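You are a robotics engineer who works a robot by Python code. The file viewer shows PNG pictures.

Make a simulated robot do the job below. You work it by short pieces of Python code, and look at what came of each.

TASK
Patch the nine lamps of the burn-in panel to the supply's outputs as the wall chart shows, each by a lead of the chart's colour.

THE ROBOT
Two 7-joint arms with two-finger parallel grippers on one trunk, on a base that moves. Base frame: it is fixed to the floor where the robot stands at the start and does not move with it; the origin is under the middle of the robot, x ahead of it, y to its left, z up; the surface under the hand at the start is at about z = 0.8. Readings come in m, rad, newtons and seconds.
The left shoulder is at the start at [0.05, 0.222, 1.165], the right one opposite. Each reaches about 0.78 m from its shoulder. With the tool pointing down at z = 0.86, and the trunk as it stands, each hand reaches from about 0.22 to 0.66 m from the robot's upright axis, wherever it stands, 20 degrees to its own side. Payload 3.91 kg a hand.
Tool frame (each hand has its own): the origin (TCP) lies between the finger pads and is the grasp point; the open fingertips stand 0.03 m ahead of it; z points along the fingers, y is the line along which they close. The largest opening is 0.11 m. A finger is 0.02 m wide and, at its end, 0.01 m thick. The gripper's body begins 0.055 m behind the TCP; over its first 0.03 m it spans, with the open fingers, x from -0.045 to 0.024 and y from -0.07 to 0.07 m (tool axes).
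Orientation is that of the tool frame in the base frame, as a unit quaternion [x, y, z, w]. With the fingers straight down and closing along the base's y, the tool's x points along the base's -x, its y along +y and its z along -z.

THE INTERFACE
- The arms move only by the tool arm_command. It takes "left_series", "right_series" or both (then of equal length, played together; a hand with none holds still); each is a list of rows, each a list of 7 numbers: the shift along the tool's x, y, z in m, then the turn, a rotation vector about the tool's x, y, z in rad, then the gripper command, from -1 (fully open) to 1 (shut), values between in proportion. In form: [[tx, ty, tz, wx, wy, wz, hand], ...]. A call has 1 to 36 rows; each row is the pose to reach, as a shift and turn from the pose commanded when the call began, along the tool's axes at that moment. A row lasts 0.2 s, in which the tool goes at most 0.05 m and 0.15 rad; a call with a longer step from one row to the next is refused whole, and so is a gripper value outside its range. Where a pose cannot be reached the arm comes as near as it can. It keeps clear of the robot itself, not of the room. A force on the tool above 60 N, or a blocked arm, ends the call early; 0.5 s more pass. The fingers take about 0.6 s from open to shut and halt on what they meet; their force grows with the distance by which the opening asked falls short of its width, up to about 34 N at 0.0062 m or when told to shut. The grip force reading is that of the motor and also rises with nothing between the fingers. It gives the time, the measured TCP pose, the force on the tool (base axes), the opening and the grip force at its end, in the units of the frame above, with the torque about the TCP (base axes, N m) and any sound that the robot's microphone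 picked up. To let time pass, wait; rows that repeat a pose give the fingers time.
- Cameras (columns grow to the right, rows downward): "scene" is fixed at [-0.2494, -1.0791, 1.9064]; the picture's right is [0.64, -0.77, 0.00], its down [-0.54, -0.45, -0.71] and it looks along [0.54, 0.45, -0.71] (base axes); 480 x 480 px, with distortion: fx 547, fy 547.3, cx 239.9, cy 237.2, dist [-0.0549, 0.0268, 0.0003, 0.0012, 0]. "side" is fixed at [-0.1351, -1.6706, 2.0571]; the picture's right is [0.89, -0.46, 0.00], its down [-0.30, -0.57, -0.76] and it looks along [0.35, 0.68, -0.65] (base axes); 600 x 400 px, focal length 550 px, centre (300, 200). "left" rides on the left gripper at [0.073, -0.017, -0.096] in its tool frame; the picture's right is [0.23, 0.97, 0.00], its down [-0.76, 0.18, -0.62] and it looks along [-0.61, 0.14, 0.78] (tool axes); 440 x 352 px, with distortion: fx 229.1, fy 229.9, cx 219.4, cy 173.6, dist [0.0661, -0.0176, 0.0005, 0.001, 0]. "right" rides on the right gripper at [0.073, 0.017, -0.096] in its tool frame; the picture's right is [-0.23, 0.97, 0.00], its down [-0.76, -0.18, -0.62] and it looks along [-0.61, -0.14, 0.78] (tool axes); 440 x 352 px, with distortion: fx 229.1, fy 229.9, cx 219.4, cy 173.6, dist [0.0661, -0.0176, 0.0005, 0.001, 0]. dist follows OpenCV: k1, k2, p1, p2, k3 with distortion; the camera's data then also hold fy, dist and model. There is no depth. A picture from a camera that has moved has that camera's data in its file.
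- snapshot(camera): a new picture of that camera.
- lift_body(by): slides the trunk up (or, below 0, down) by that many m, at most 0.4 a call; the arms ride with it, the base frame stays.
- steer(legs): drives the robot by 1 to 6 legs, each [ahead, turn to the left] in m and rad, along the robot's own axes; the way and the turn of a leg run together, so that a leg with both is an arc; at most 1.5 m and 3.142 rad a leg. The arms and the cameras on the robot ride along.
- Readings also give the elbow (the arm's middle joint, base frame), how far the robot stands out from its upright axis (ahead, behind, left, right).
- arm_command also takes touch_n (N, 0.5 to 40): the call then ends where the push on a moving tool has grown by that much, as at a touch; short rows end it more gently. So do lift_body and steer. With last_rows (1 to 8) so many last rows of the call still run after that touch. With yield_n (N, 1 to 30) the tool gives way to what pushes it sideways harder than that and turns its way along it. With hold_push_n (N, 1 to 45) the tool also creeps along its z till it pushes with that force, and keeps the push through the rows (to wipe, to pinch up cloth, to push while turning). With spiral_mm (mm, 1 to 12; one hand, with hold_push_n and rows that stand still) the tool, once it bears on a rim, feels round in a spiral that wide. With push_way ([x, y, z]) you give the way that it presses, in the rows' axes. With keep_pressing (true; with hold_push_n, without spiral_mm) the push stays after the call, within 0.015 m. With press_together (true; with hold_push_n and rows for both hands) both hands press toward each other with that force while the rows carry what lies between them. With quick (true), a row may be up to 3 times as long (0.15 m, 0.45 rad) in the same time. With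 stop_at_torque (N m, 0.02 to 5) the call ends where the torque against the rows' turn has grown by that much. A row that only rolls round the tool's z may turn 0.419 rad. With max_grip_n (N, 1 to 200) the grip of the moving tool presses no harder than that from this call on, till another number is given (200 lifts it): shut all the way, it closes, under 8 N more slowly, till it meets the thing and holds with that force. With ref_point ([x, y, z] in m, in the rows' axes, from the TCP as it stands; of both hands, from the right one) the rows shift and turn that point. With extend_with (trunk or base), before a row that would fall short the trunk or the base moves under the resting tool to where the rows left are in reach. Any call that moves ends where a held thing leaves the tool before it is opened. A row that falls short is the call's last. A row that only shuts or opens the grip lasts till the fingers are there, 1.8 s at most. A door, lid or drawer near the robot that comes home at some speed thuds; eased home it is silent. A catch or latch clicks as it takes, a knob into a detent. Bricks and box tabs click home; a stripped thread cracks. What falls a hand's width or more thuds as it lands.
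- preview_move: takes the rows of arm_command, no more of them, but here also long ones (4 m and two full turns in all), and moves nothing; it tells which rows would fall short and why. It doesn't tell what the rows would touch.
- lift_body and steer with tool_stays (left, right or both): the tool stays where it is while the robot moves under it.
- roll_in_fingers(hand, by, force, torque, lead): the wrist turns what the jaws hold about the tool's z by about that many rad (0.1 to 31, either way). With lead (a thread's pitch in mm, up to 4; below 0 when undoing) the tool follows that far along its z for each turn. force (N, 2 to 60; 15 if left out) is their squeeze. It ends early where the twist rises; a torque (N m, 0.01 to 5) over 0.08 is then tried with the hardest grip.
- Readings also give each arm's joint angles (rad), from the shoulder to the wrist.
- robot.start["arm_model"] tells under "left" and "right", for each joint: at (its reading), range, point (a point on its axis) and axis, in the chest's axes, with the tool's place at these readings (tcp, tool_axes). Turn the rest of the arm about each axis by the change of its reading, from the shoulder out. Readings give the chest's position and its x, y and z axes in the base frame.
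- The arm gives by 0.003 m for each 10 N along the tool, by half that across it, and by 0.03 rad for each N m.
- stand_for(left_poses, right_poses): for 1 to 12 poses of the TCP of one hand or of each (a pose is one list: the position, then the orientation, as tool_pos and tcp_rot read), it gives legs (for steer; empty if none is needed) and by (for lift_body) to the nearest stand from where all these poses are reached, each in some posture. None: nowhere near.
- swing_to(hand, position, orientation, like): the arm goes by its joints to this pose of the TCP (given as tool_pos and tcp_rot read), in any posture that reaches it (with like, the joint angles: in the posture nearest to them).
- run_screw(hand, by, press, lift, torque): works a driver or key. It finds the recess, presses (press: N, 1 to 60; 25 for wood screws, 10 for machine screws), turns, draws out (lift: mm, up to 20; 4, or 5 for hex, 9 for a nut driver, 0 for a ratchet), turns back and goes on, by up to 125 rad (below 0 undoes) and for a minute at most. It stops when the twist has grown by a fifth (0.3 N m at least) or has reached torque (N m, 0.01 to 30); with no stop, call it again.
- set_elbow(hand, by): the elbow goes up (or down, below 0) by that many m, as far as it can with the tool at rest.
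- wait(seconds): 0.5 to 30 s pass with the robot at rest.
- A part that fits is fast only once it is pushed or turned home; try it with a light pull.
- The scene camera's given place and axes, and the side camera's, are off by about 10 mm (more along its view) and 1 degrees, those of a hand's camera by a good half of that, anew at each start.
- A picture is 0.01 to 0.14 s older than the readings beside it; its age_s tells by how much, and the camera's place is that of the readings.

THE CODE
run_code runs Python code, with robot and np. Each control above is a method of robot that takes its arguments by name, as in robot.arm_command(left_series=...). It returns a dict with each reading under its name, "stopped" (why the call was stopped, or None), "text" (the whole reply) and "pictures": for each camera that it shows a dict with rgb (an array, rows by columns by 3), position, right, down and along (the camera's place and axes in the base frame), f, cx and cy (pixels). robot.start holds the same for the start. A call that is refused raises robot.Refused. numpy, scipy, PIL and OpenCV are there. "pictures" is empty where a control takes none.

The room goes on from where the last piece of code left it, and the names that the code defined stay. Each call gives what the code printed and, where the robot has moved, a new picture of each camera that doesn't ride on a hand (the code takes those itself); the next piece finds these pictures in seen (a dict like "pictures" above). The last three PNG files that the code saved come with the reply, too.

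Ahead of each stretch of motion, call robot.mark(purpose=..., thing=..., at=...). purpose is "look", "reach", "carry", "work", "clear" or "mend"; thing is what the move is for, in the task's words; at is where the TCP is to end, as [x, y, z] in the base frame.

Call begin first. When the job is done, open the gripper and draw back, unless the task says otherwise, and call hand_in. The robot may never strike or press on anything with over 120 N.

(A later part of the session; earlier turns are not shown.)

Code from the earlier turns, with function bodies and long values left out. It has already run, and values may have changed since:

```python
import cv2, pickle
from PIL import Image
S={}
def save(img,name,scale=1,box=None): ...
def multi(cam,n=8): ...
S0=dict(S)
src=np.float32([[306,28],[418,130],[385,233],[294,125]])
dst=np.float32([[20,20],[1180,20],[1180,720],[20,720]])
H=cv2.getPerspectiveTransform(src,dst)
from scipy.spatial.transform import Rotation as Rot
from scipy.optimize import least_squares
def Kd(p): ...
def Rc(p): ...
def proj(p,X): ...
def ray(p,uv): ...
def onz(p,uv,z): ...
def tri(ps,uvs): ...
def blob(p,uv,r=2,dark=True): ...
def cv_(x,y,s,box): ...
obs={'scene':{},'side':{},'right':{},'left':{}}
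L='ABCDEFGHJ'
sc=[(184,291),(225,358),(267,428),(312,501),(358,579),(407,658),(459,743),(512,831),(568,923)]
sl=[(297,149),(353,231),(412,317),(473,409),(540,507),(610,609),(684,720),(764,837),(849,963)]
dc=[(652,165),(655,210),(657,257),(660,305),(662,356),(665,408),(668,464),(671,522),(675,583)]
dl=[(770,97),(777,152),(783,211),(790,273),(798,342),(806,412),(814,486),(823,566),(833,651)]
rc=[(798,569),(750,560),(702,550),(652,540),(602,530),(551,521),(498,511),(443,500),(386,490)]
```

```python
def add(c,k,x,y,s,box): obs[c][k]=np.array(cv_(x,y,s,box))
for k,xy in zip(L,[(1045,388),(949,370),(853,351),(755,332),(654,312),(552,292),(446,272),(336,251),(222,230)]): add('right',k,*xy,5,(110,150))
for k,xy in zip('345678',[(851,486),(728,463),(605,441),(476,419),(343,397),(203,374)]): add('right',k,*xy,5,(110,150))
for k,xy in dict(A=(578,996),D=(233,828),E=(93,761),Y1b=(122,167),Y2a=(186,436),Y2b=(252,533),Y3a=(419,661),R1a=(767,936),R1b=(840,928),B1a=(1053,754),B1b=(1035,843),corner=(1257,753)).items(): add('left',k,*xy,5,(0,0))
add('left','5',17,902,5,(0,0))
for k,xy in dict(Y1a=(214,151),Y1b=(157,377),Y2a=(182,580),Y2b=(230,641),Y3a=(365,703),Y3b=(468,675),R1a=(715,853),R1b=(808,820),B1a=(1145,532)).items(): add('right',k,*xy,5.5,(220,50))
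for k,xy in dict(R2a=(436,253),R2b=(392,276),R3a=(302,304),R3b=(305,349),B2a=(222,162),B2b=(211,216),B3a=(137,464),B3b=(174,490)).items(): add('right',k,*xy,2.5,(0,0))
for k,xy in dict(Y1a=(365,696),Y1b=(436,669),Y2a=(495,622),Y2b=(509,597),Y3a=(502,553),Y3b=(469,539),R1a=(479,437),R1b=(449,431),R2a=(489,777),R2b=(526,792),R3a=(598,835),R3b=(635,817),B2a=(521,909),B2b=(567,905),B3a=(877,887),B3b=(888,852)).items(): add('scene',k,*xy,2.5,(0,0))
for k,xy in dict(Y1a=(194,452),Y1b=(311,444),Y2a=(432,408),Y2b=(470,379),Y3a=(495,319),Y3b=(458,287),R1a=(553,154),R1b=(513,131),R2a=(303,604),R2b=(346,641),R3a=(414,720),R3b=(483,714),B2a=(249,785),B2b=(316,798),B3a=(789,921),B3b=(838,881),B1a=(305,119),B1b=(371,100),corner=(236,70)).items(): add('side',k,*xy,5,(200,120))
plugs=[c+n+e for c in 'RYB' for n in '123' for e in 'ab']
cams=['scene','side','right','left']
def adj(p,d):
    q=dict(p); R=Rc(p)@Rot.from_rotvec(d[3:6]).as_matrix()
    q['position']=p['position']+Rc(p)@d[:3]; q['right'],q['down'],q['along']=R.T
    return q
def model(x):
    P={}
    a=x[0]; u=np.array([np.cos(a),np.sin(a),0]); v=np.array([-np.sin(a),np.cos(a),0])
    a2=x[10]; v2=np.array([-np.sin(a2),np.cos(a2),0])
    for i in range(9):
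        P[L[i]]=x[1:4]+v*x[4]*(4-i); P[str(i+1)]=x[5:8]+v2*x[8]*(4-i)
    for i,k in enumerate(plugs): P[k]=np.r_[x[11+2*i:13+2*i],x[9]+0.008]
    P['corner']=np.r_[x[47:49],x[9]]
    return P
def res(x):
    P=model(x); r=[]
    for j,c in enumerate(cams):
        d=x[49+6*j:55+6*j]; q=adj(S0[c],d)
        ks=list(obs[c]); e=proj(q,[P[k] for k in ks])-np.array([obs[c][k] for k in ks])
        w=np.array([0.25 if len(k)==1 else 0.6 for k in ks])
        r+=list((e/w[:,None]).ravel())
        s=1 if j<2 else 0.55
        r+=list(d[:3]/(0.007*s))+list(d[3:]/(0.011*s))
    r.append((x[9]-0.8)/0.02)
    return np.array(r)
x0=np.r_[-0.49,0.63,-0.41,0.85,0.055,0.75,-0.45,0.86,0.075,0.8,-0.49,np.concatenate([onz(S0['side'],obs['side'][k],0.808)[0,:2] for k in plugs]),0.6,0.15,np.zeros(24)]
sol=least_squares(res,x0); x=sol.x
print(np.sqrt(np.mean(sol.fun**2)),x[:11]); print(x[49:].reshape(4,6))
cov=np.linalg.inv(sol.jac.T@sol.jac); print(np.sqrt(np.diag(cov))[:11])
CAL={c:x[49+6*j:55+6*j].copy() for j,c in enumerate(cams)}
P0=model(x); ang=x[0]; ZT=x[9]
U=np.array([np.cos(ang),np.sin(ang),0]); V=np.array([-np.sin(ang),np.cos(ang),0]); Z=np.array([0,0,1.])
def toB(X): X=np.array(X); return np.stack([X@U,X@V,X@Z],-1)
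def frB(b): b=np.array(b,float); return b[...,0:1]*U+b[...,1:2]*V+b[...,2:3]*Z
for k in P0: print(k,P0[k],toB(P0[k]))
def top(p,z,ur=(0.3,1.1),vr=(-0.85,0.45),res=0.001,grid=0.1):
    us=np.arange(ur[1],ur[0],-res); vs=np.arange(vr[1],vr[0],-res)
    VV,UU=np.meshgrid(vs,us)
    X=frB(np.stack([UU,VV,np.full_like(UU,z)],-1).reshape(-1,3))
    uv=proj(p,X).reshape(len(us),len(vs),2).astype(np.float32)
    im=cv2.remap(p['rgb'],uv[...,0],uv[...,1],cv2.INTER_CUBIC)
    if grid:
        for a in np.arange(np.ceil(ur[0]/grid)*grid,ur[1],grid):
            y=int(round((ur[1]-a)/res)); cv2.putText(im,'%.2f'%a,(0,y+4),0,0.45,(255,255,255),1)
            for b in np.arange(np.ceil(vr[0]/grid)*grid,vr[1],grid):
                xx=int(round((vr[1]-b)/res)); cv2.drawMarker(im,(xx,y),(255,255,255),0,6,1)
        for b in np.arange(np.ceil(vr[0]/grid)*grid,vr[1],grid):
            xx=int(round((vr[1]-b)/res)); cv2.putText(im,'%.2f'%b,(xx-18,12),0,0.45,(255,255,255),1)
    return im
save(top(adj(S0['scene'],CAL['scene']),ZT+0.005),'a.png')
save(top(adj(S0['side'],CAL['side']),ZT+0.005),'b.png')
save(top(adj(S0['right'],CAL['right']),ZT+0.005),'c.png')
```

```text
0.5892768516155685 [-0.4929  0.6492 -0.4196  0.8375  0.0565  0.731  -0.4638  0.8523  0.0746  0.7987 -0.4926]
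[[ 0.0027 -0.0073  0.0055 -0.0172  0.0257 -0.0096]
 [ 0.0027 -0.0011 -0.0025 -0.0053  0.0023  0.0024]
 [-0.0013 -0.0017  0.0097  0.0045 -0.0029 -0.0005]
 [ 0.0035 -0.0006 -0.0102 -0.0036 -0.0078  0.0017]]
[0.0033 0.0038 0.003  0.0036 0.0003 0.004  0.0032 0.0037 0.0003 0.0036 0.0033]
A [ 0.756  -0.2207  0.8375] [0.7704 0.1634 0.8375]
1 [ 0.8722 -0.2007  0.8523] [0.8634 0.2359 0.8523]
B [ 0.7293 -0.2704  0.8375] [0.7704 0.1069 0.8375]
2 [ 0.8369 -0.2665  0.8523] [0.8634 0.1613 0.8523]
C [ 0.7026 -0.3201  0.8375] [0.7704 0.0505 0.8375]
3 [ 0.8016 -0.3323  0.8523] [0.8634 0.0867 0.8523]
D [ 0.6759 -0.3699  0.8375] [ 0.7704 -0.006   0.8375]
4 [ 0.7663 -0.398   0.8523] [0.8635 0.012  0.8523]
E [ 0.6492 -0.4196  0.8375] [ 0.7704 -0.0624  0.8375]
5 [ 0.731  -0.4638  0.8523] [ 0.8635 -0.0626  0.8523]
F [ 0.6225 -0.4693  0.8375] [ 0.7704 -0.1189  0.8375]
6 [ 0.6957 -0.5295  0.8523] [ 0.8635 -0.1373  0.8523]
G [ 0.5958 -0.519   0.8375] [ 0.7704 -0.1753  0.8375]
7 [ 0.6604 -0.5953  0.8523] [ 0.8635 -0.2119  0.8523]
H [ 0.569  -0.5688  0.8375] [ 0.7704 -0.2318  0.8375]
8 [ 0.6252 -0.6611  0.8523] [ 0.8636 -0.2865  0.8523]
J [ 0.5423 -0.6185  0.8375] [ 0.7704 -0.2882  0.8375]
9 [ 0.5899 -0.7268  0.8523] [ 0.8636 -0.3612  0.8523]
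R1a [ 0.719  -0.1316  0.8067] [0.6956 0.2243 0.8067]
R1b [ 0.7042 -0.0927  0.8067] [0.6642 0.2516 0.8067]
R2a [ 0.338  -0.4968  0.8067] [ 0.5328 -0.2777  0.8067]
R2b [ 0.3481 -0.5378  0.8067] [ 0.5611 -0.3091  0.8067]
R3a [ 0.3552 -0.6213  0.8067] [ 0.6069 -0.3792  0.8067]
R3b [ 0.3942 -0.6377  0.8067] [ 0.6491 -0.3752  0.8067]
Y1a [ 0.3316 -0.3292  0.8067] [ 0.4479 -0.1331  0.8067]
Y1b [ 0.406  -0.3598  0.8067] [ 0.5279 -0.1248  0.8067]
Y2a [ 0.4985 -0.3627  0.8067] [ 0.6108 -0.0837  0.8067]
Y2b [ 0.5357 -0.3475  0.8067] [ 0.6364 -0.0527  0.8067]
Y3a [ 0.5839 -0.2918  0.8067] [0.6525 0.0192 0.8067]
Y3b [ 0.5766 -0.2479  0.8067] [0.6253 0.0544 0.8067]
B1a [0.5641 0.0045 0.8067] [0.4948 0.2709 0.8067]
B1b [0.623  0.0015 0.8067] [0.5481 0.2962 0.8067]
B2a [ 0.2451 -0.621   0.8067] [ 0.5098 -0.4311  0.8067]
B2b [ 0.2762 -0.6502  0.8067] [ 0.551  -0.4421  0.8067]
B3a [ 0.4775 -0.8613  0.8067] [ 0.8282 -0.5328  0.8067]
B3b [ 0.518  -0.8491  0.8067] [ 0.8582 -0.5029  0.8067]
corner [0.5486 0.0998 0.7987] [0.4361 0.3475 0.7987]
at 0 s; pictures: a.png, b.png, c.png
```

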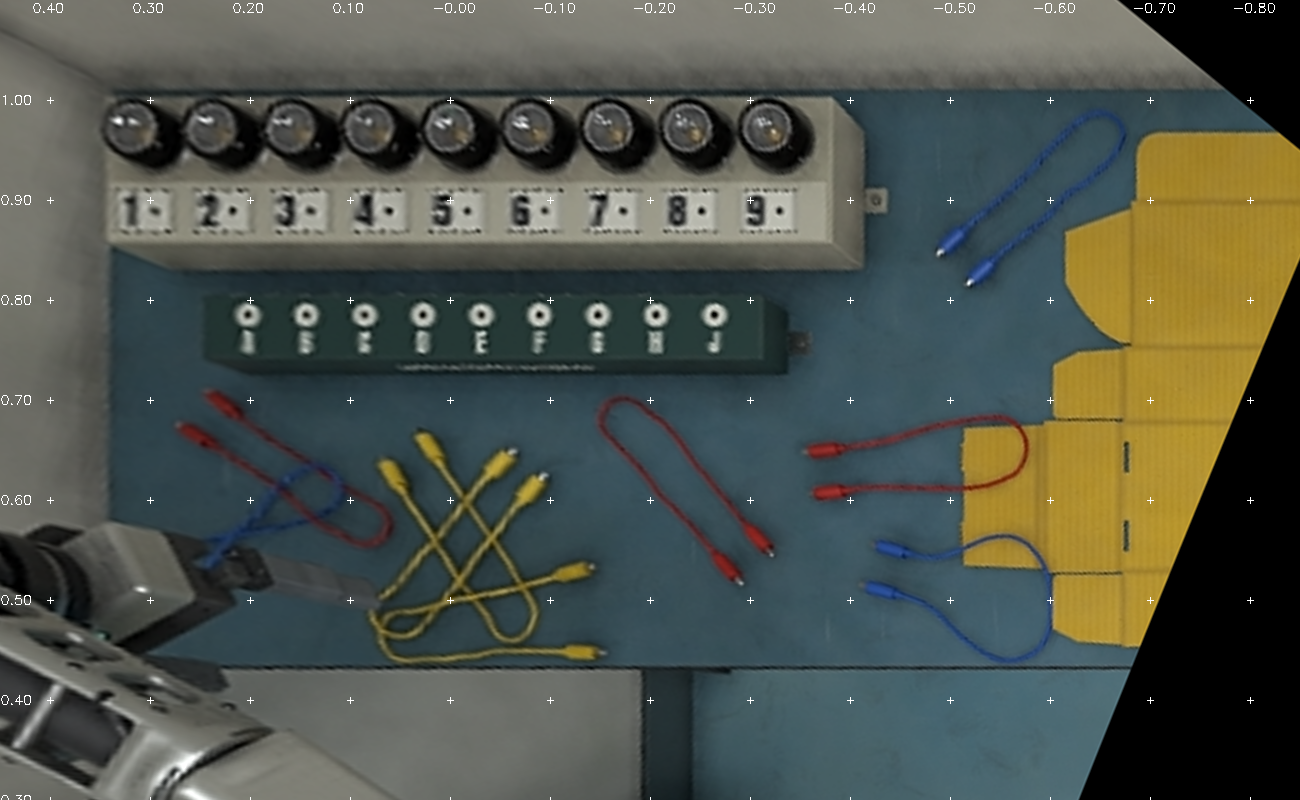

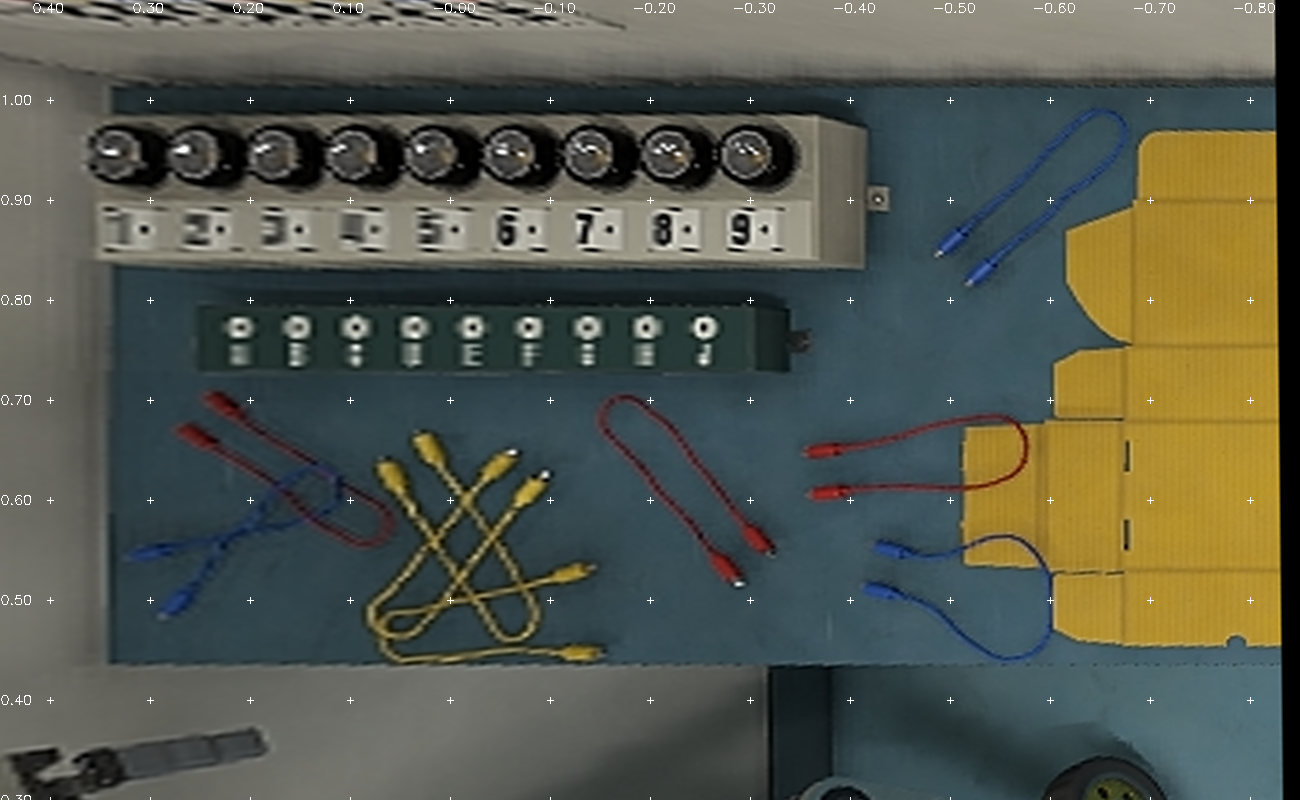

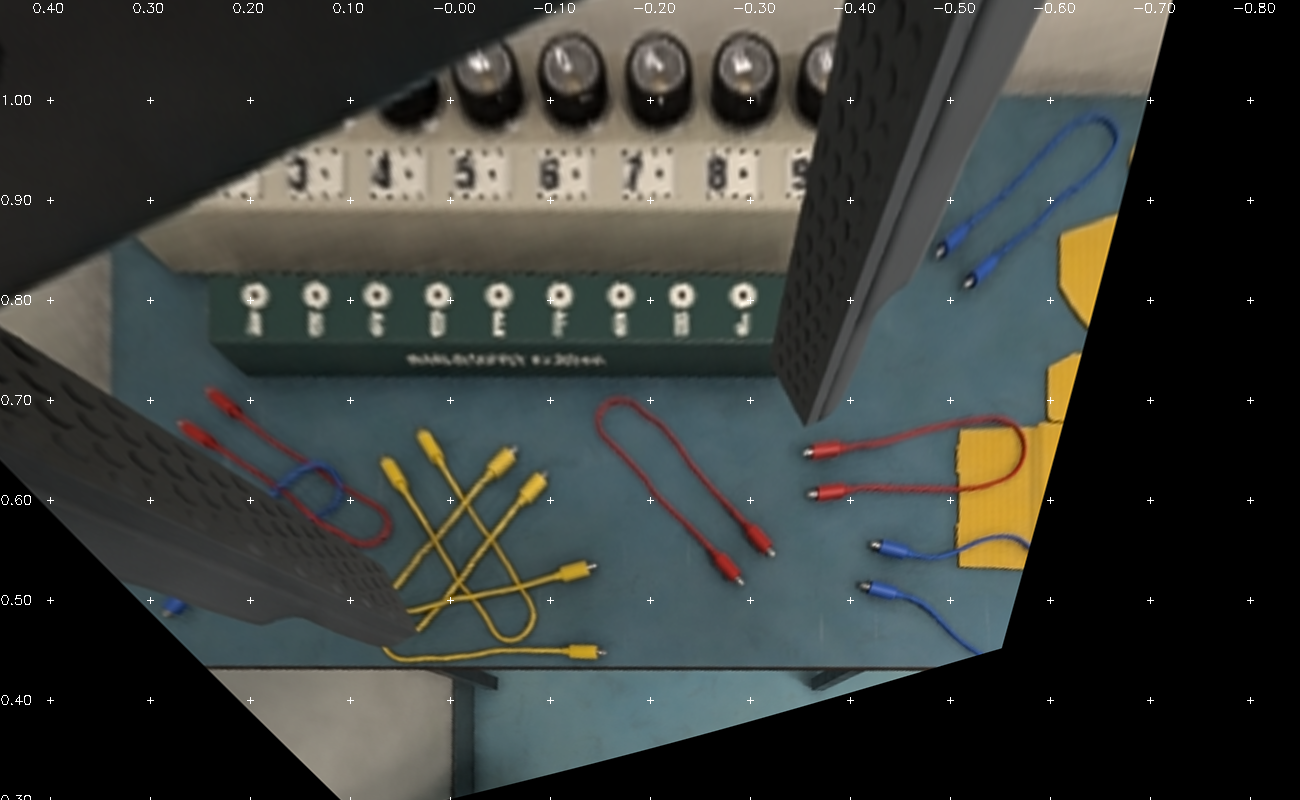

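```python
AM=robot.start['arm_model']
def rodr(a,t):
    K=np.array([[0,-a[2],a[1]],[a[2],0,-a[0]],[-a[1],a[0],0]])
    return np.eye(3)+np.sin(t)*K+(1-np.cos(t))*K@K
class Arm:
    def __init__(s,h):
        m=AM[h]; s.h=h; s.q0=np.array(m['at']); s.rng=np.array(m['range']); s.pt=np.array(m['point'])
        s.ax=np.array(m['axis']); s.ax/=np.linalg.norm(s.ax,axis=1,keepdims=True)
        s.tcp=np.array(m['tcp']); A=np.array(m['tool_axes']).T; u,_,vt=np.linalg.svd(A); s.R=u@vt
    def fk(s,q):
        R=np.eye(3); t=np.zeros(3); pts=[]; axs=[]
        for i in range(7):
            pts.append(R@s.pt[i]+t); axs.append(R@s.ax[i])
            Ri=rodr(s.ax[i],q[i]-s.q0[i]); t=t+R@(s.pt[i]-Ri@s.pt[i]); R=R@Ri
        return R@s.tcp+t,R@s.R,np.array(pts),np.array(axs)
ARM={h:Arm(h) for h in ['left','right']}
for h in ARM:
    print(h,ARM[h].fk(np.zeros(7)))
for n in ['arm_command','preview_move','swing_to','steer','stand_for','mark']:
    import inspect
    try: print(n,inspect.signature(getattr(robot,n)))
    except Exception as e: print(n,e)
r=robot.preview_move(right_series=[[0,0,0.1,0,0,0,-1],[-0.6,0,0.1,0,0,0,-1]])
print(r)
save(S0['side']['rgb'],'a.png',4,(30,0,330,380))
save(S0['scene']['rgb'],'b.png',5,(0,0,200,240))
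```

```text
left (array([ 0.05  ,  0.2222, -0.7757]), array([[-1., -0., -0.],
       [-0.,  1., -0.],
       [ 0., -0., -1.]]), array([[ 0.05  ,  0.1578,  0.    ],
       [ 0.05  ,  0.2222,  0.    ],
       [ 0.05  ,  0.2222, -0.0893],
       [ 0.0699,  0.2222, -0.2976],
       [ 0.0499,  0.2222, -0.3898],
       [ 0.0499,  0.2222, -0.5857],
       [ 0.05  ,  0.2222, -0.6407]]), array([[ 0.    , -1.    ,  0.    ],
       [ 1.    ,  0.    , -0.    ],
       [ 0.    ,  0.    ,  1.    ],
       [ 0.    , -1.    ,  0.    ],
       [ 0.    ,  0.0001,  1.    ],
       [-0.    , -1.    ,  0.0001],
       [ 0.    ,  0.    ,  1.    ]]))
right (array([ 0.0501, -0.2221, -0.7757]), array([[-1.    , -0.    ,  0.0002],
       [-0.    ,  1.    ,  0.0001],
       [-0.0002,  0.0001, -1.    ]]), array([[ 0.05  , -0.1578,  0.    ],
       [ 0.05  , -0.2222,  0.    ],
       [ 0.0501, -0.2222, -0.0893],
       [ 0.0701, -0.2222, -0.2977],
       [ 0.0501, -0.2222, -0.3898],
       [ 0.0501, -0.2222, -0.5857],
       [ 0.0501, -0.2222, -0.6407]]), array([[ 0.    , -1.    ,  0.    ],
       [-1.    ,  0.    , -0.0001],
       [ 0.0001, -0.0001, -1.    ],
       [-0.0001, -1.    , -0.    ],
       [ 0.0001,  0.0001, -1.    ],
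       [-0.    , -1.    , -0.0001],
       [ 0.0002,  0.0001, -1.    ]]))
arm_command (**given)
preview_move (**given)
swing_to (**given)
steer (**given)
stand_for (**given)
mark (**given)
{'stopped': None, 'text': 'right hand would fall short: row 2 (row 2: the arm is stretched; short by 0.254 m and 0.0 rad; no clear posture reaches the last pose from here; it does with the base 0.3 m ahead and 0.0 to the left; with extend_with the robot looks for a place from which the rows are in reach)', 'right hand would fall short': 'row 2 (row 2: the arm is stretched; short by 0.254 m and 0.0 rad; no clear posture reaches the last pose from here; it does with the base 0.3 m ahead and 0.0 to the left; with extend_with the robot looks for a place from which the rows are in reach)', 'pictures': {}}
at 0 s; pictures: scene, side, a.png, b.png
```

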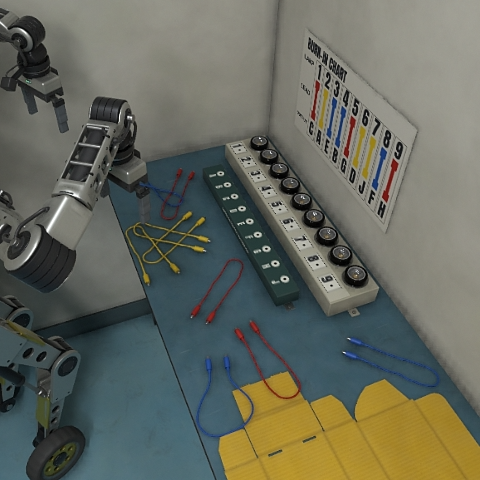

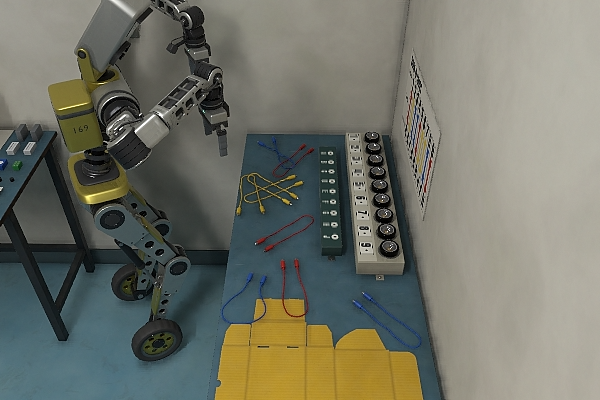

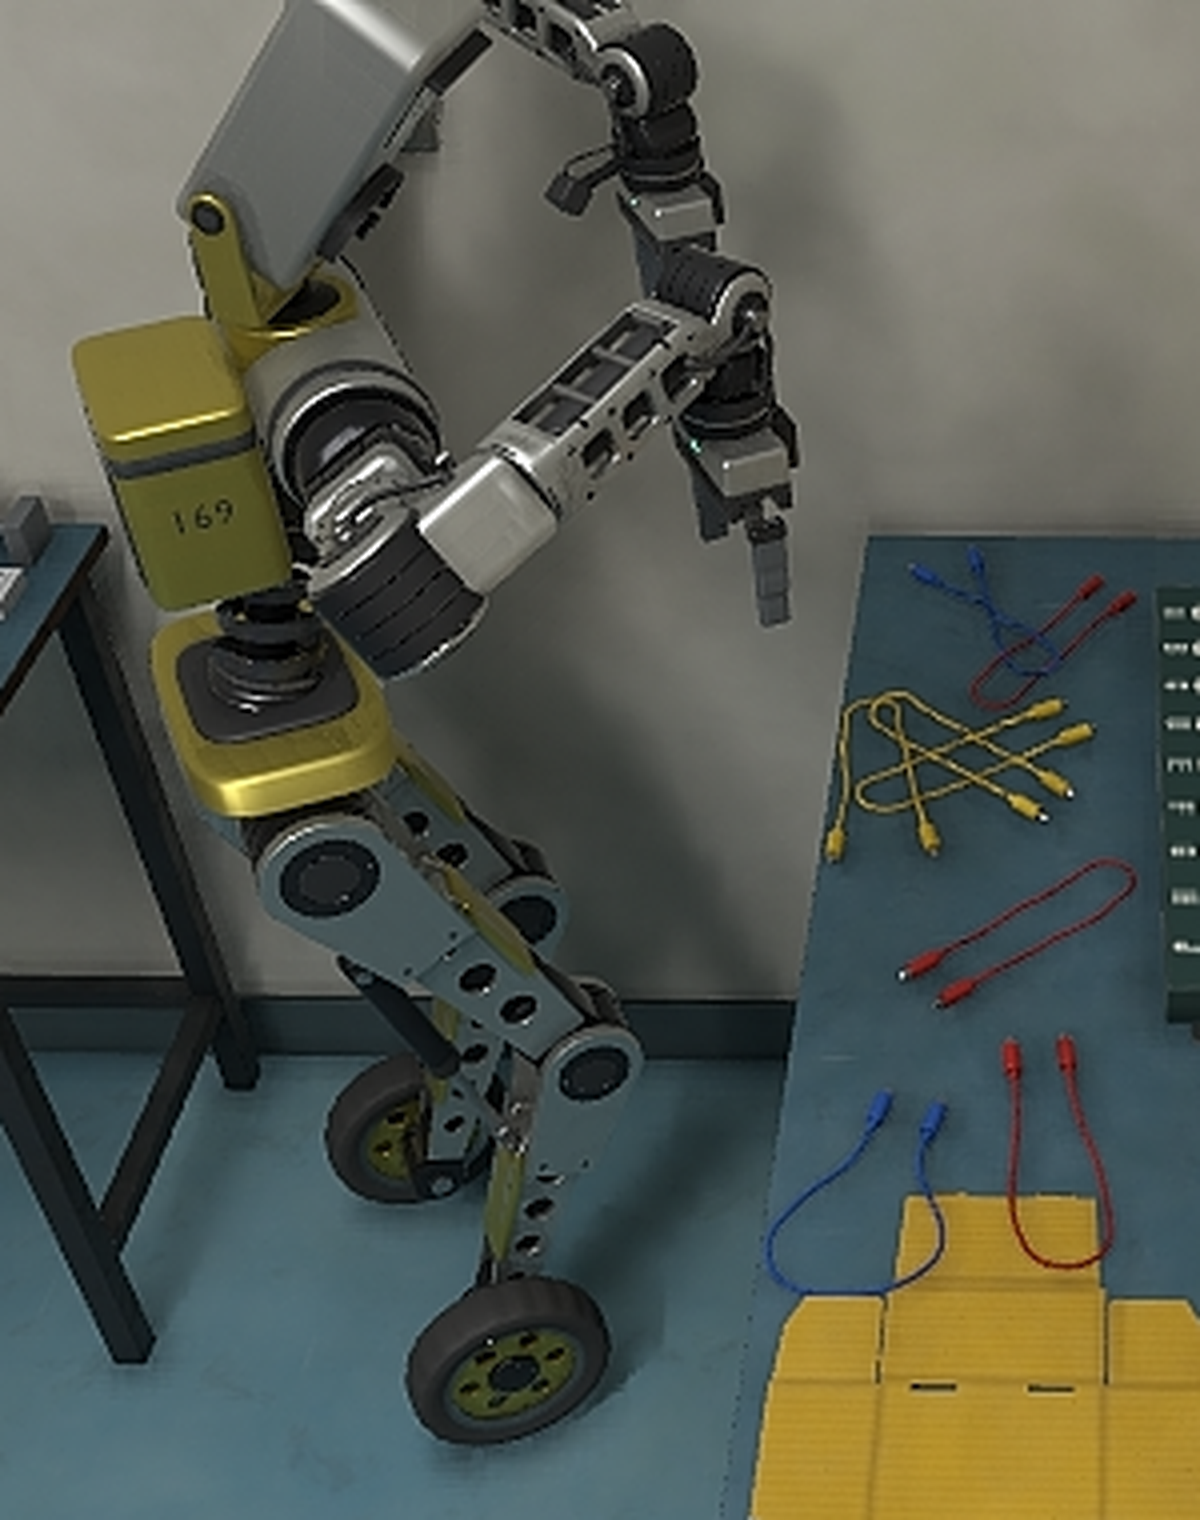

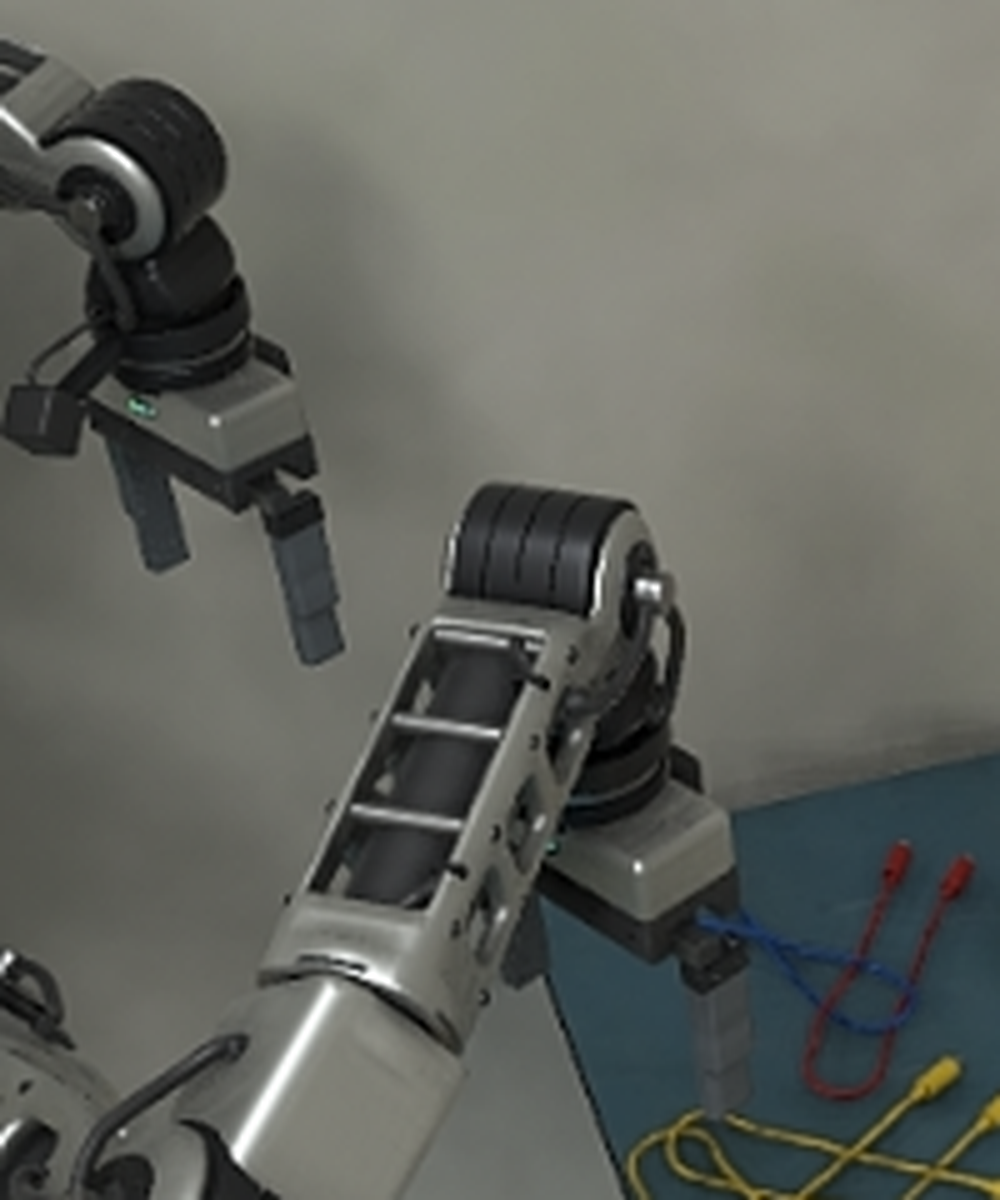

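```python
def Rx(t): c,s=np.cos(t),np.sin(t); return np.array([[1,0,0],[0,c,-s],[0,s,c]])
def Ry(t): c,s=np.cos(t),np.sin(t); return np.array([[c,0,s],[0,1,0],[-s,0,c]])
def Rz(t): c,s=np.cos(t),np.sin(t); return np.array([[c,-s,0],[s,c,0],[0,0,1]])
D0=np.diag([-1.,1,-1]); UA=np.array([0.02,0,-0.2976]); FA=np.array([-0.02,0,-0.2881])
RNG=ARM['left'].rng
SW=np.radians(np.arange(-180,180,3.))
def ik(h,p,R,sw=SW):
    "p,R in chest frame; returns q (n,7), elbow (n,3), swivel; swivel 0 = elbow down, + = outward"
    s=1 if h=='left' else -1
    Sh=np.array([0.05,s*0.2222,0]); W=p-0.19*R[:,2]; d=W-Sh; D=np.linalg.norm(d)
    l1=np.linalg.norm(UA); l2=np.linalg.norm(FA)
    c=(D*D-l1*l1-l2*l2)/(2*l1*l2)
    if abs(c)>1: return np.zeros((0,7)),np.zeros((0,3)),np.zeros(0)
    q4=np.arccos(c)+np.arctan2(0.02,0.2976)+np.arctan2(0.02,0.2881)
    w0=UA+Ry(-q4)@FA; a0=w0/np.linalg.norm(w0); b0=UA-a0*(UA@a0); b0/=np.linalg.norm(b0)
    F0=np.stack([a0,b0,np.cross(a0,b0)],1)
    a=d/D; e1=-Z+a*a[2]; e1/=np.linalg.norm(e1); e2=np.cross(a,e1)*s
    b=np.cos(sw)[:,None]*e1+np.sin(sw)[:,None]*e2
    F=np.stack([np.broadcast_to(a,b.shape),b,np.cross(a,b)],2)
    R3=F@F0.T; E=Sh+R3@UA
    Rw=np.transpose(R3@Ry(-q4),(0,2,1))@(R@D0)
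    out=[]
    bb=np.arcsin(np.clip(-R3[:,1,2],-1,1)); aa=np.arctan2(R3[:,0,2],R3[:,2,2]); cc=np.arctan2(R3[:,1,0],R3[:,1,1])
    b2=np.arccos(np.clip(Rw[:,2,2],-1,1)); a2=np.arctan2(Rw[:,1,2],Rw[:,0,2]); c2=np.arctan2(Rw[:,2,1],-Rw[:,2,0])
    for A_,B_,C_ in [(aa,bb,cc),(aa+np.pi,np.pi-bb,cc+np.pi)]:
        for A2,B2,C2 in [(a2,b2,c2),(a2+np.pi,-b2,c2+np.pi)]:
            out.append(np.stack([-A_,s*B_,s*C_,np.full_like(A_,q4),s*A2,-B2,s*C2],1))
    q=np.concatenate(out); mid=RNG.mean(1); q=(q-mid+np.pi)%(2*np.pi)-np.pi+mid
    return q,np.tile(E,(4,1)),np.tile(sw,4)
def marg(q): return np.minimum(q-RNG[:,0],RNG[:,1]-q).min(-1)
for h in ARM:
    p_,R_,_,_=ARM[h].fk(ARM[h].q0); q,E,sw=ik(h,p_,R_); i=np.argmin(np.abs(q-ARM[h].q0).sum(1)); print(q[i],ARM[h].q0,np.degrees(sw[i]),E[i])
# tool orientations in the bench frame
def Rpick(a,th):
    a,th=np.radians([a,th]); p=np.array([np.cos(a),np.sin(a),0])
    z=p*np.cos(th)-Z*np.sin(th); x=p*np.sin(th)+Z*np.cos(th); return np.stack([x,np.cross(z,x),z],1)
def Rins(a,th):
    a,th=np.radians([a,th]); p=np.array([np.cos(a),np.sin(a),0])
    z=p*np.sin(th)-Z*np.cos(th); x=-p*np.cos(th)-Z*np.sin(th); return np.stack([x,np.cross(z,x),z],1)
PA=dict(R1a=61,R1b=64,B1a=124,B1b=102,Y3a=30,Y3b=32,Y2a=-44,Y2b=-48,Y1a=-90,Y1b=-78,R2a=-140,R2b=-137,R3a=92,R3b=94,B2a=76,B2b=78,B3a=128,B3b=130)
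def feas(h,G,R,base,m=0.12):
    C=np.array([base[0],base[1],base[3]]); Rb=Rz(base[2])
    q,E,sw=ik(h,Rb.T@(G-0.022*R[:,2]-C),Rb.T@R)
    if len(q)==0: return 'far'
    Eb=E@Rb.T+C; s=1 if h=='left' else -1
    ok=(marg(q)>m)&(Eb[:,1]<0.26)&(Eb[:,2]>0.92)&((s*E[:,1]>0.14)|(E[:,0]>0.25))
    if not ok.any(): return 'none(%.2f)'%marg(q).max()
    t=''
    for fl,nm in [(q[:,5]<0,'n'),(q[:,5]>0,'p')]:
        k=ok&fl
        if k.any():
            i=np.argmax(np.where(k,marg(q),-9)); sws=np.degrees(sw[k])%360
            t+=' %s[%d..%d] q5 %.1f q6 %.1f q7 %.1f'%(nm,sws.min(),sws.max(),q[i,4],q[i,5],q[i,6])
    return t
base=[0.21,-0.22,0,1.165]
for k in plugs:
    print(k,'L',feas('left',toB(P0[k]),Rpick(PA[k],45),base),' | R',feas('right',toB(P0[k]),Rpick(PA[k],45),base))
for k in list('123456789')+list(L):
    print(k,'L',feas('left',toB(P0[k])+Z*.02,Rins(0,45),base),' | R',feas('right',toB(P0[k])+Z*.02,Rins(0,45),base))
print(toB(onz(adj(S0['side'],CAL['side']),[[56,131],[30,172],[0,222]],0.8)),toB(onz(adj(S0['side'],CAL['side']),[[90,272],[63,340]],0.0)))
```

```text
[ 2.6335  0.0503 -2.0984  1.6153 -0.4746  1.3215 -2.0392] [ 2.644   0.0436 -2.111   1.615  -0.4599  1.3158 -2.0508] 150.0 [0.2038 0.2199 0.2555]
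[ 0.5279  1.9747 -0.0389  2.0922  2.1487 -1.8135  0.4747] [ 0.5278  1.9668 -0.0339  2.0921  2.1455 -1.8204  0.4796] 93.0 [ 0.0087 -0.4962  0.1105]
R1a L  n[39..126] q5 0.5 q6 -1.4 q7 -1.1 p[93..126] q5 -2.5 q6 1.3 q7 2.2  | R far
R1b L  n[42..126] q5 0.5 q6 -1.3 q7 -1.0 p[108..126] q5 -2.5 q6 1.3 q7 2.2  | R far
R2a L  n[27..119] q5 1.9 q6 -1.2 q7 1.6 p[27..132] q5 -1.2 q6 1.2 q7 -1.5  | R  n[93..135] q5 2.1 q6 -1.7 q7 0.4 p[93..135] q5 -1.1 q6 1.7 q7 -2.7
R2b L  n[9..119] q5 2.0 q6 -1.2 q7 1.6 p[9..135] q5 -1.2 q6 1.2 q7 -1.6  | R  n[99..135] q5 2.1 q6 -1.7 q7 0.3 p[99..129] q5 -1.3 q6 1.8 q7 -2.8
R3a L far  | R  n[42..123] q5 1.7 q6 -1.1 q7 1.9 p[42..126] q5 -1.5 q6 1.1 q7 -1.3
R3b L far  | R  n[33..119] q5 1.9 q6 -1.1 q7 1.8 p[33..129] q5 -1.1 q6 1.0 q7 -1.4
Y1a L  n[42..111] q5 1.1 q6 -1.3 q7 2.1 p[42..117] q5 -2.0 q6 1.3 q7 -1.0  | R none(-0.17)
Y1b L  n[45..119] q5 1.1 q6 -1.2 q7 2.3 p[45..119] q5 -2.0 q6 1.2 q7 -0.8  | R none(-0.21)
Y2a L  n[75..119] q5 0.5 q6 -0.6 q7 -2.6 p[45..93] q5 -2.4 q6 1.0 q7 -0.2  | R none(-0.21)
Y2b L  n[45..123] q5 0.5 q6 -0.3 q7 -2.4 p[45..111] q5 -2.2 q6 1.0 q7 -0.4  | R far
Y3a L  n[45..123] q5 0.3 q6 -1.5 q7 -1.0 p[111..123] q5 -2.7 q6 1.4 q7 2.4  | R none(0.12)
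Y3b L  n[45..119] q5 -0.2 q6 -1.5 q7 -1.8  | R none(0.01)
B1a L  n[237..237] q5 -2.7 q6 -0.4 q7 -1.4 p[231..237] q5 0.3 q6 0.4 q7 1.8  | R far
B1b L  n[75..240] q5 0.4 q6 -1.9 q7 -1.0 p[78..240] q5 0.1 q6 0.2 q7 1.7  | R far
B2a L far  | R  n[45..240] q5 1.3 q6 -1.4 q7 2.0 p[45..119] q5 -1.8 q6 1.4 q7 -1.2
B2b L far  | R  n[45..240] q5 1.4 q6 -1.4 q7 1.9 p[45..119] q5 -1.7 q6 1.4 q7 -1.2
B3a L far  | R far
B3b L far  | R far
1 L  n[0..357] q5 0.7 q6 -1.0 q7 -0.2 p[3..291] q5 2.2 q6 0.8 q7 1.6  | R far
2 L  n[0..357] q5 0.8 q6 -0.8 q7 0.3 p[59..294] q5 -2.0 q6 0.4 q7 -2.4  | R far
3 L  n[0..357] q5 0.7 q6 -0.8 q7 0.7 p[39..225] q5 -2.3 q6 0.6 q7 -2.1  | R far
4 L  n[0..357] q5 0.7 q6 -0.9 q7 1.0 p[48..132] q5 -2.4 q6 0.7 q7 -1.8  | R far
5 L  n[0..357] q5 0.6 q6 -0.9 q7 1.2 p[59..132] q5 -2.4 q6 0.7 q7 -1.7  | R far
6 L  n[0..357] q5 0.6 q6 -1.0 q7 1.2 p[66..135] q5 -2.4 q6 0.8 q7 -1.6  | R  n[48..114] q5 0.6 q6 -1.0 q7 1.2 p[69..114] q5 -2.6 q6 1.0 q7 -1.9
7 L  n[3..138] q5 0.6 q6 -1.0 q7 1.3 p[69..138] q5 -2.4 q6 0.9 q7 -1.7  | R  n[6..138] q5 0.5 q6 -1.1 q7 1.3 p[69..138] q5 -2.4 q6 1.0 q7 -1.7
8 L  n[29..129] q5 0.6 q6 -1.0 q7 1.3 p[69..129] q5 -2.6 q6 1.0 q7 -1.9  | R  n[0..357] q5 0.6 q6 -1.0 q7 1.2 p[66..138] q5 -2.3 q6 0.9 q7 -1.6
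9 L far  | R  n[0..357] q5 0.6 q6 -0.9 q7 1.2 p[63..135] q5 -2.4 q6 0.8 q7 -1.6
A L  n[29..330] q5 0.5 q6 -1.1 q7 -0.0 p[54..240] q5 -2.4 q6 0.8 q7 -2.5  | R far
B L  n[33..123] q5 0.4 q6 -1.2 q7 0.2 p[39..123] q5 -2.5 q6 0.8 q7 -2.2  | R far
C L  n[36..123] q5 0.3 q6 -1.2 q7 0.4 p[54..123] q5 -2.6 q6 0.9 q7 -1.9  | R far
D L  n[36..126] q5 0.2 q6 -1.2 q7 0.5 p[75..126] q5 -2.7 q6 0.9 q7 -1.5  | R far
E L  n[36..129] q5 0.2 q6 -1.3 q7 0.8 p[84..129] q5 -2.6 q6 0.9 q7 -1.3  | R none(0.07)
F L  n[33..132] q5 0.4 q6 -1.2 q7 1.4 p[84..132] q5 -2.6 q6 1.0 q7 -1.2  | R  n[29..126] q5 0.4 q6 -1.3 q7 1.5 p[78..126] q5 -2.6 q6 1.2 q7 -1.5
G L  n[29..135] q5 0.4 q6 -1.2 q7 1.5 p[81..135] q5 -2.5 q6 1.0 q7 -1.2  | R  n[9..141] q5 0.4 q6 -1.3 q7 1.5 p[78..141] q5 -2.4 q6 1.1 q7 -1.3
H L  n[18..138] q5 0.4 q6 -1.3 q7 1.5 p[81..138] q5 -2.4 q6 1.1 q7 -1.3  | R  n[24..138] q5 0.4 q6 -1.3 q7 1.5 p[81..138] q5 -2.4 q6 1.1 q7 -1.2
J L  n[18..141] q5 0.4 q6 -1.3 q7 1.5 p[78..141] q5 -2.5 q6 1.2 q7 -1.4  | R  n[29..135] q5 0.5 q6 -1.2 q7 1.6 p[84..135] q5 -2.5 q6 1.0 q7 -1.2
[[-0.3522  0.3579  0.8   ]
 [-0.3536  0.0818  0.8   ]
 [-0.3493 -0.1927  0.8   ]] [[-0.3942  0.3006  0.    ]
 [-0.3933 -0.1015  0.    ]]
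at 0 s; pictures: none, as the robot has not moved
```

```python
LOG=[]
ST={'last':robot.start}
def keep(r,tag=''):
    ST['last']=r; LOG.append((tag,{k:v for k,v in r.items() if k!='pictures'})); return r
robot.mark(purpose='reach',thing='the leads on the bench',at=[float(a) for a in frB([0.472,-0.624,1.165])])
r=keep(robot.steer(legs=[[0,-1.574],[0.189,0],[0.148,1.082]]))
print(r['text'])
print(toB(r['chest position']))
S1={c:multi(c,4) for c in cams}
def rot180(im): return np.ascontiguousarray(im[::-1,::-1])
save(rot180(S1['left']['rgb']),'a.png',2.5); save(rot180(S1['right']['rgb']),'b.png',2.5)
```

```text
t: 8.2
left_tool_pos: [0.3532, -0.507, 1.1768]
left_tcp_rot: [0.25, 0.968, -0.001, 0.001]
left_ft_force: [-0.3, 0.0, -0.3]
left_torque: [-0.02, 0.01, 0.02]
left_grip_width: 0.11
left_gripper_force: 0.0
left_joint angles: [2.641, 0.045, -2.108, 1.614, -0.463, 1.316, -2.049]
left_elbow: [0.352, -0.2243, 1.4182]
right_tool_pos: [0.1133, -0.7792, 1.1649]
right_tcp_rot: [0.25, 0.968, 0.0, 0.0]
right_ft_force: [0.2, -0.1, 1.0]
right_torque: [0.02, 0.01, 0.04]
right_grip_width: 0.11
right_gripper_force: 0.0
right_joint angles: [0.527, 1.967, -0.033, 2.091, 2.145, -1.82, 0.48]
right_elbow: [-0.1641, -0.7544, 1.2745]
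trunk travel left (down, up): [-0.407, 0.075]
robot x, y, heading: [0.069, -0.3179, -0.506]
stands out: [0.386, 0.293, 0.293, 0.569]
chest position: [0.0683, -0.3158, 1.1651]
chest axes: [[0.8747, -0.4846, 0.0002], [0.4846, 0.8747, 0.0002], [-0.0002, -0.0001, 1.0]]
[ 0.2096 -0.2459  1.1651]
at 8 s; pictures: scene, side, a.png, b.png
```

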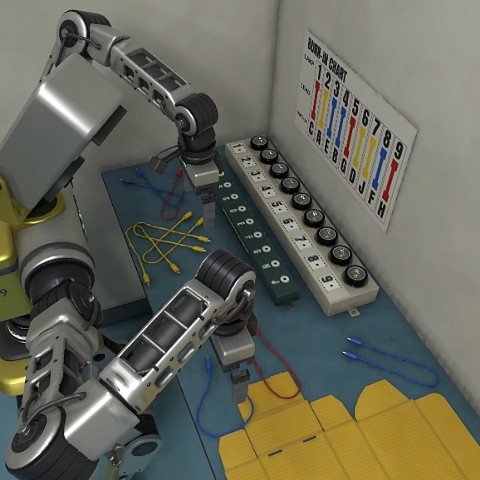

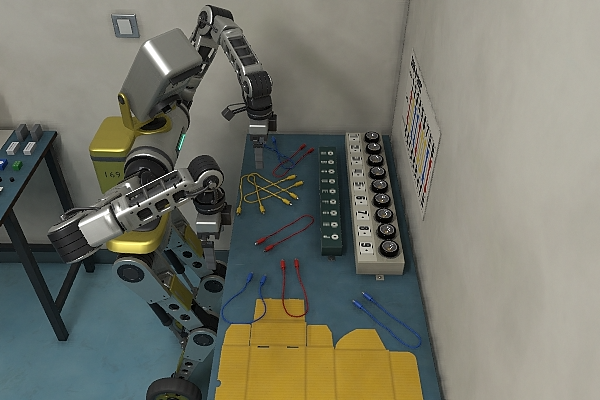

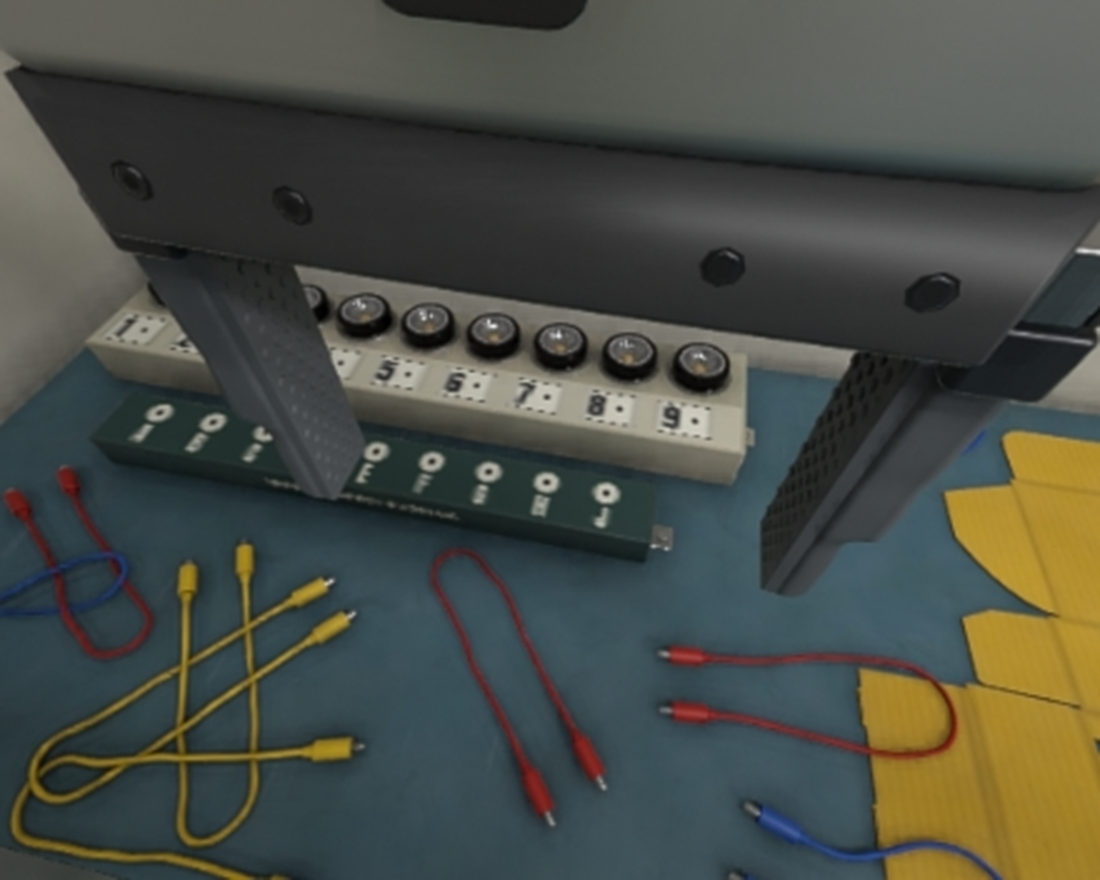

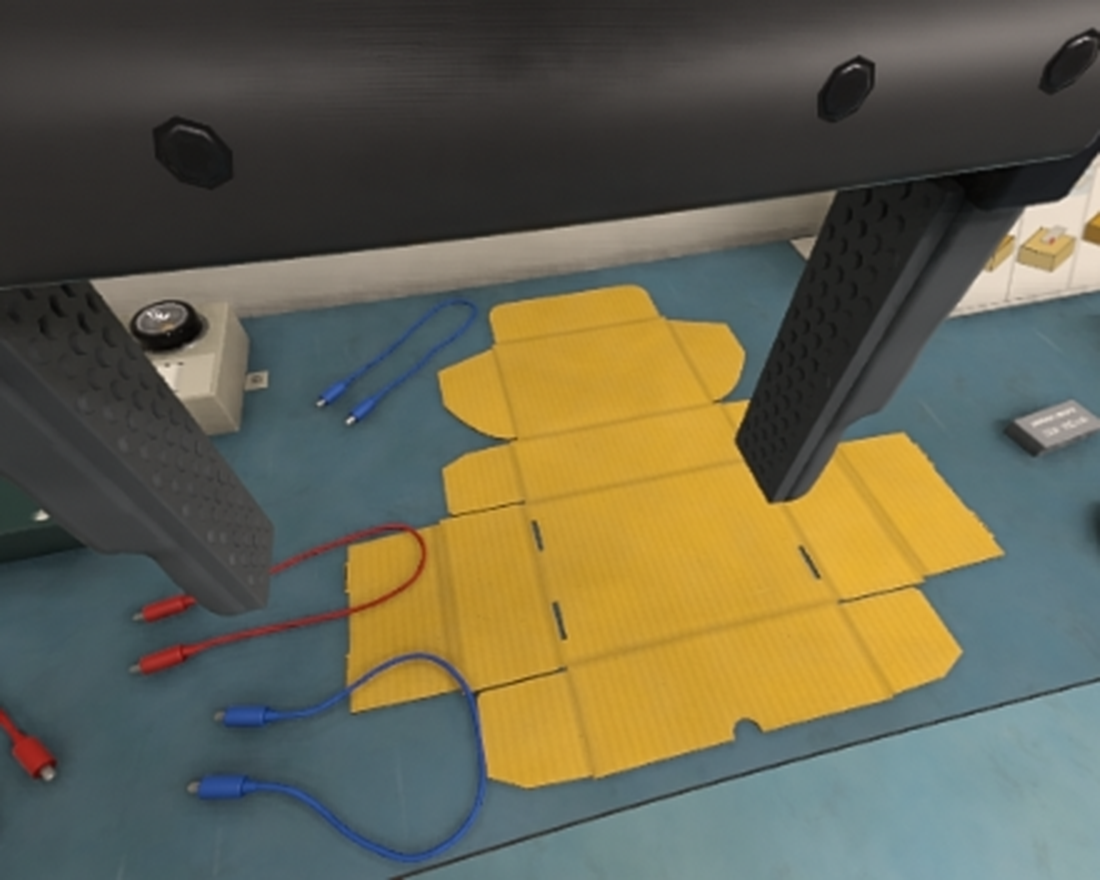

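```python
print(repr(r['left_tcp_rot']),repr(r['left_tool_pos']),repr(r['left_joint angles']))
def tool(r,h): return np.array(r[h+'_tool_pos'],float),Rot.from_quat(r[h+'_tcp_rot']).as_matrix()
for h in ['left','right']:
    for rr,SS in [(robot.start,S0),(r,S1)]:
        p_,R_=tool(rr,h); print(h,R_.T@(SS[h]['position']-p_),(R_.T@Rc(SS[h])).T.ravel())
q=adj(S0['side'],CAL['side']); v_=ray(q,[125,25])[0]; t_=(0.36-toB(q['position'])[1])/(v_@V); print('switch',toB(q['position']+t_*v_))
save(rot180(S1['left']['rgb']),'a.png',7,(110,210,300,352))
save(rot180(S1['right']['rgb']),'b.png',8,(0,220,150,340))
save(rot180(S1['left']['rgb']),'c.png',8,(130,115,310,225))
```

```text
[0.25, 0.968, -0.001, 0.001] [0.3532, -0.507, 1.1768] [2.641, 0.045, -2.108, 1.614, -0.463, 1.316, -2.049]
left [ 0.0718 -0.0167 -0.0957] [ 0.2262  0.9741 -0.0001 -0.7628  0.1771 -0.6219 -0.6057  0.1407  0.7831]
left [ 0.0734 -0.0179 -0.0956] [ 0.2282  0.9736 -0.0008 -0.7625  0.1782 -0.622  -0.6054  0.1426  0.783 ]
right [ 0.0723  0.0164 -0.0953] [-0.2249  0.9744  0.     -0.7628 -0.1761 -0.6223 -0.6063 -0.14    0.7828]
right [ 0.0753  0.0153 -0.0959] [-0.2266  0.974  -0.0017 -0.7625 -0.1785 -0.6219 -0.606  -0.1396  0.7831]
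switch [0.027  0.36   1.2531]
at 8 s; pictures: a.png, b.png, c.png
```

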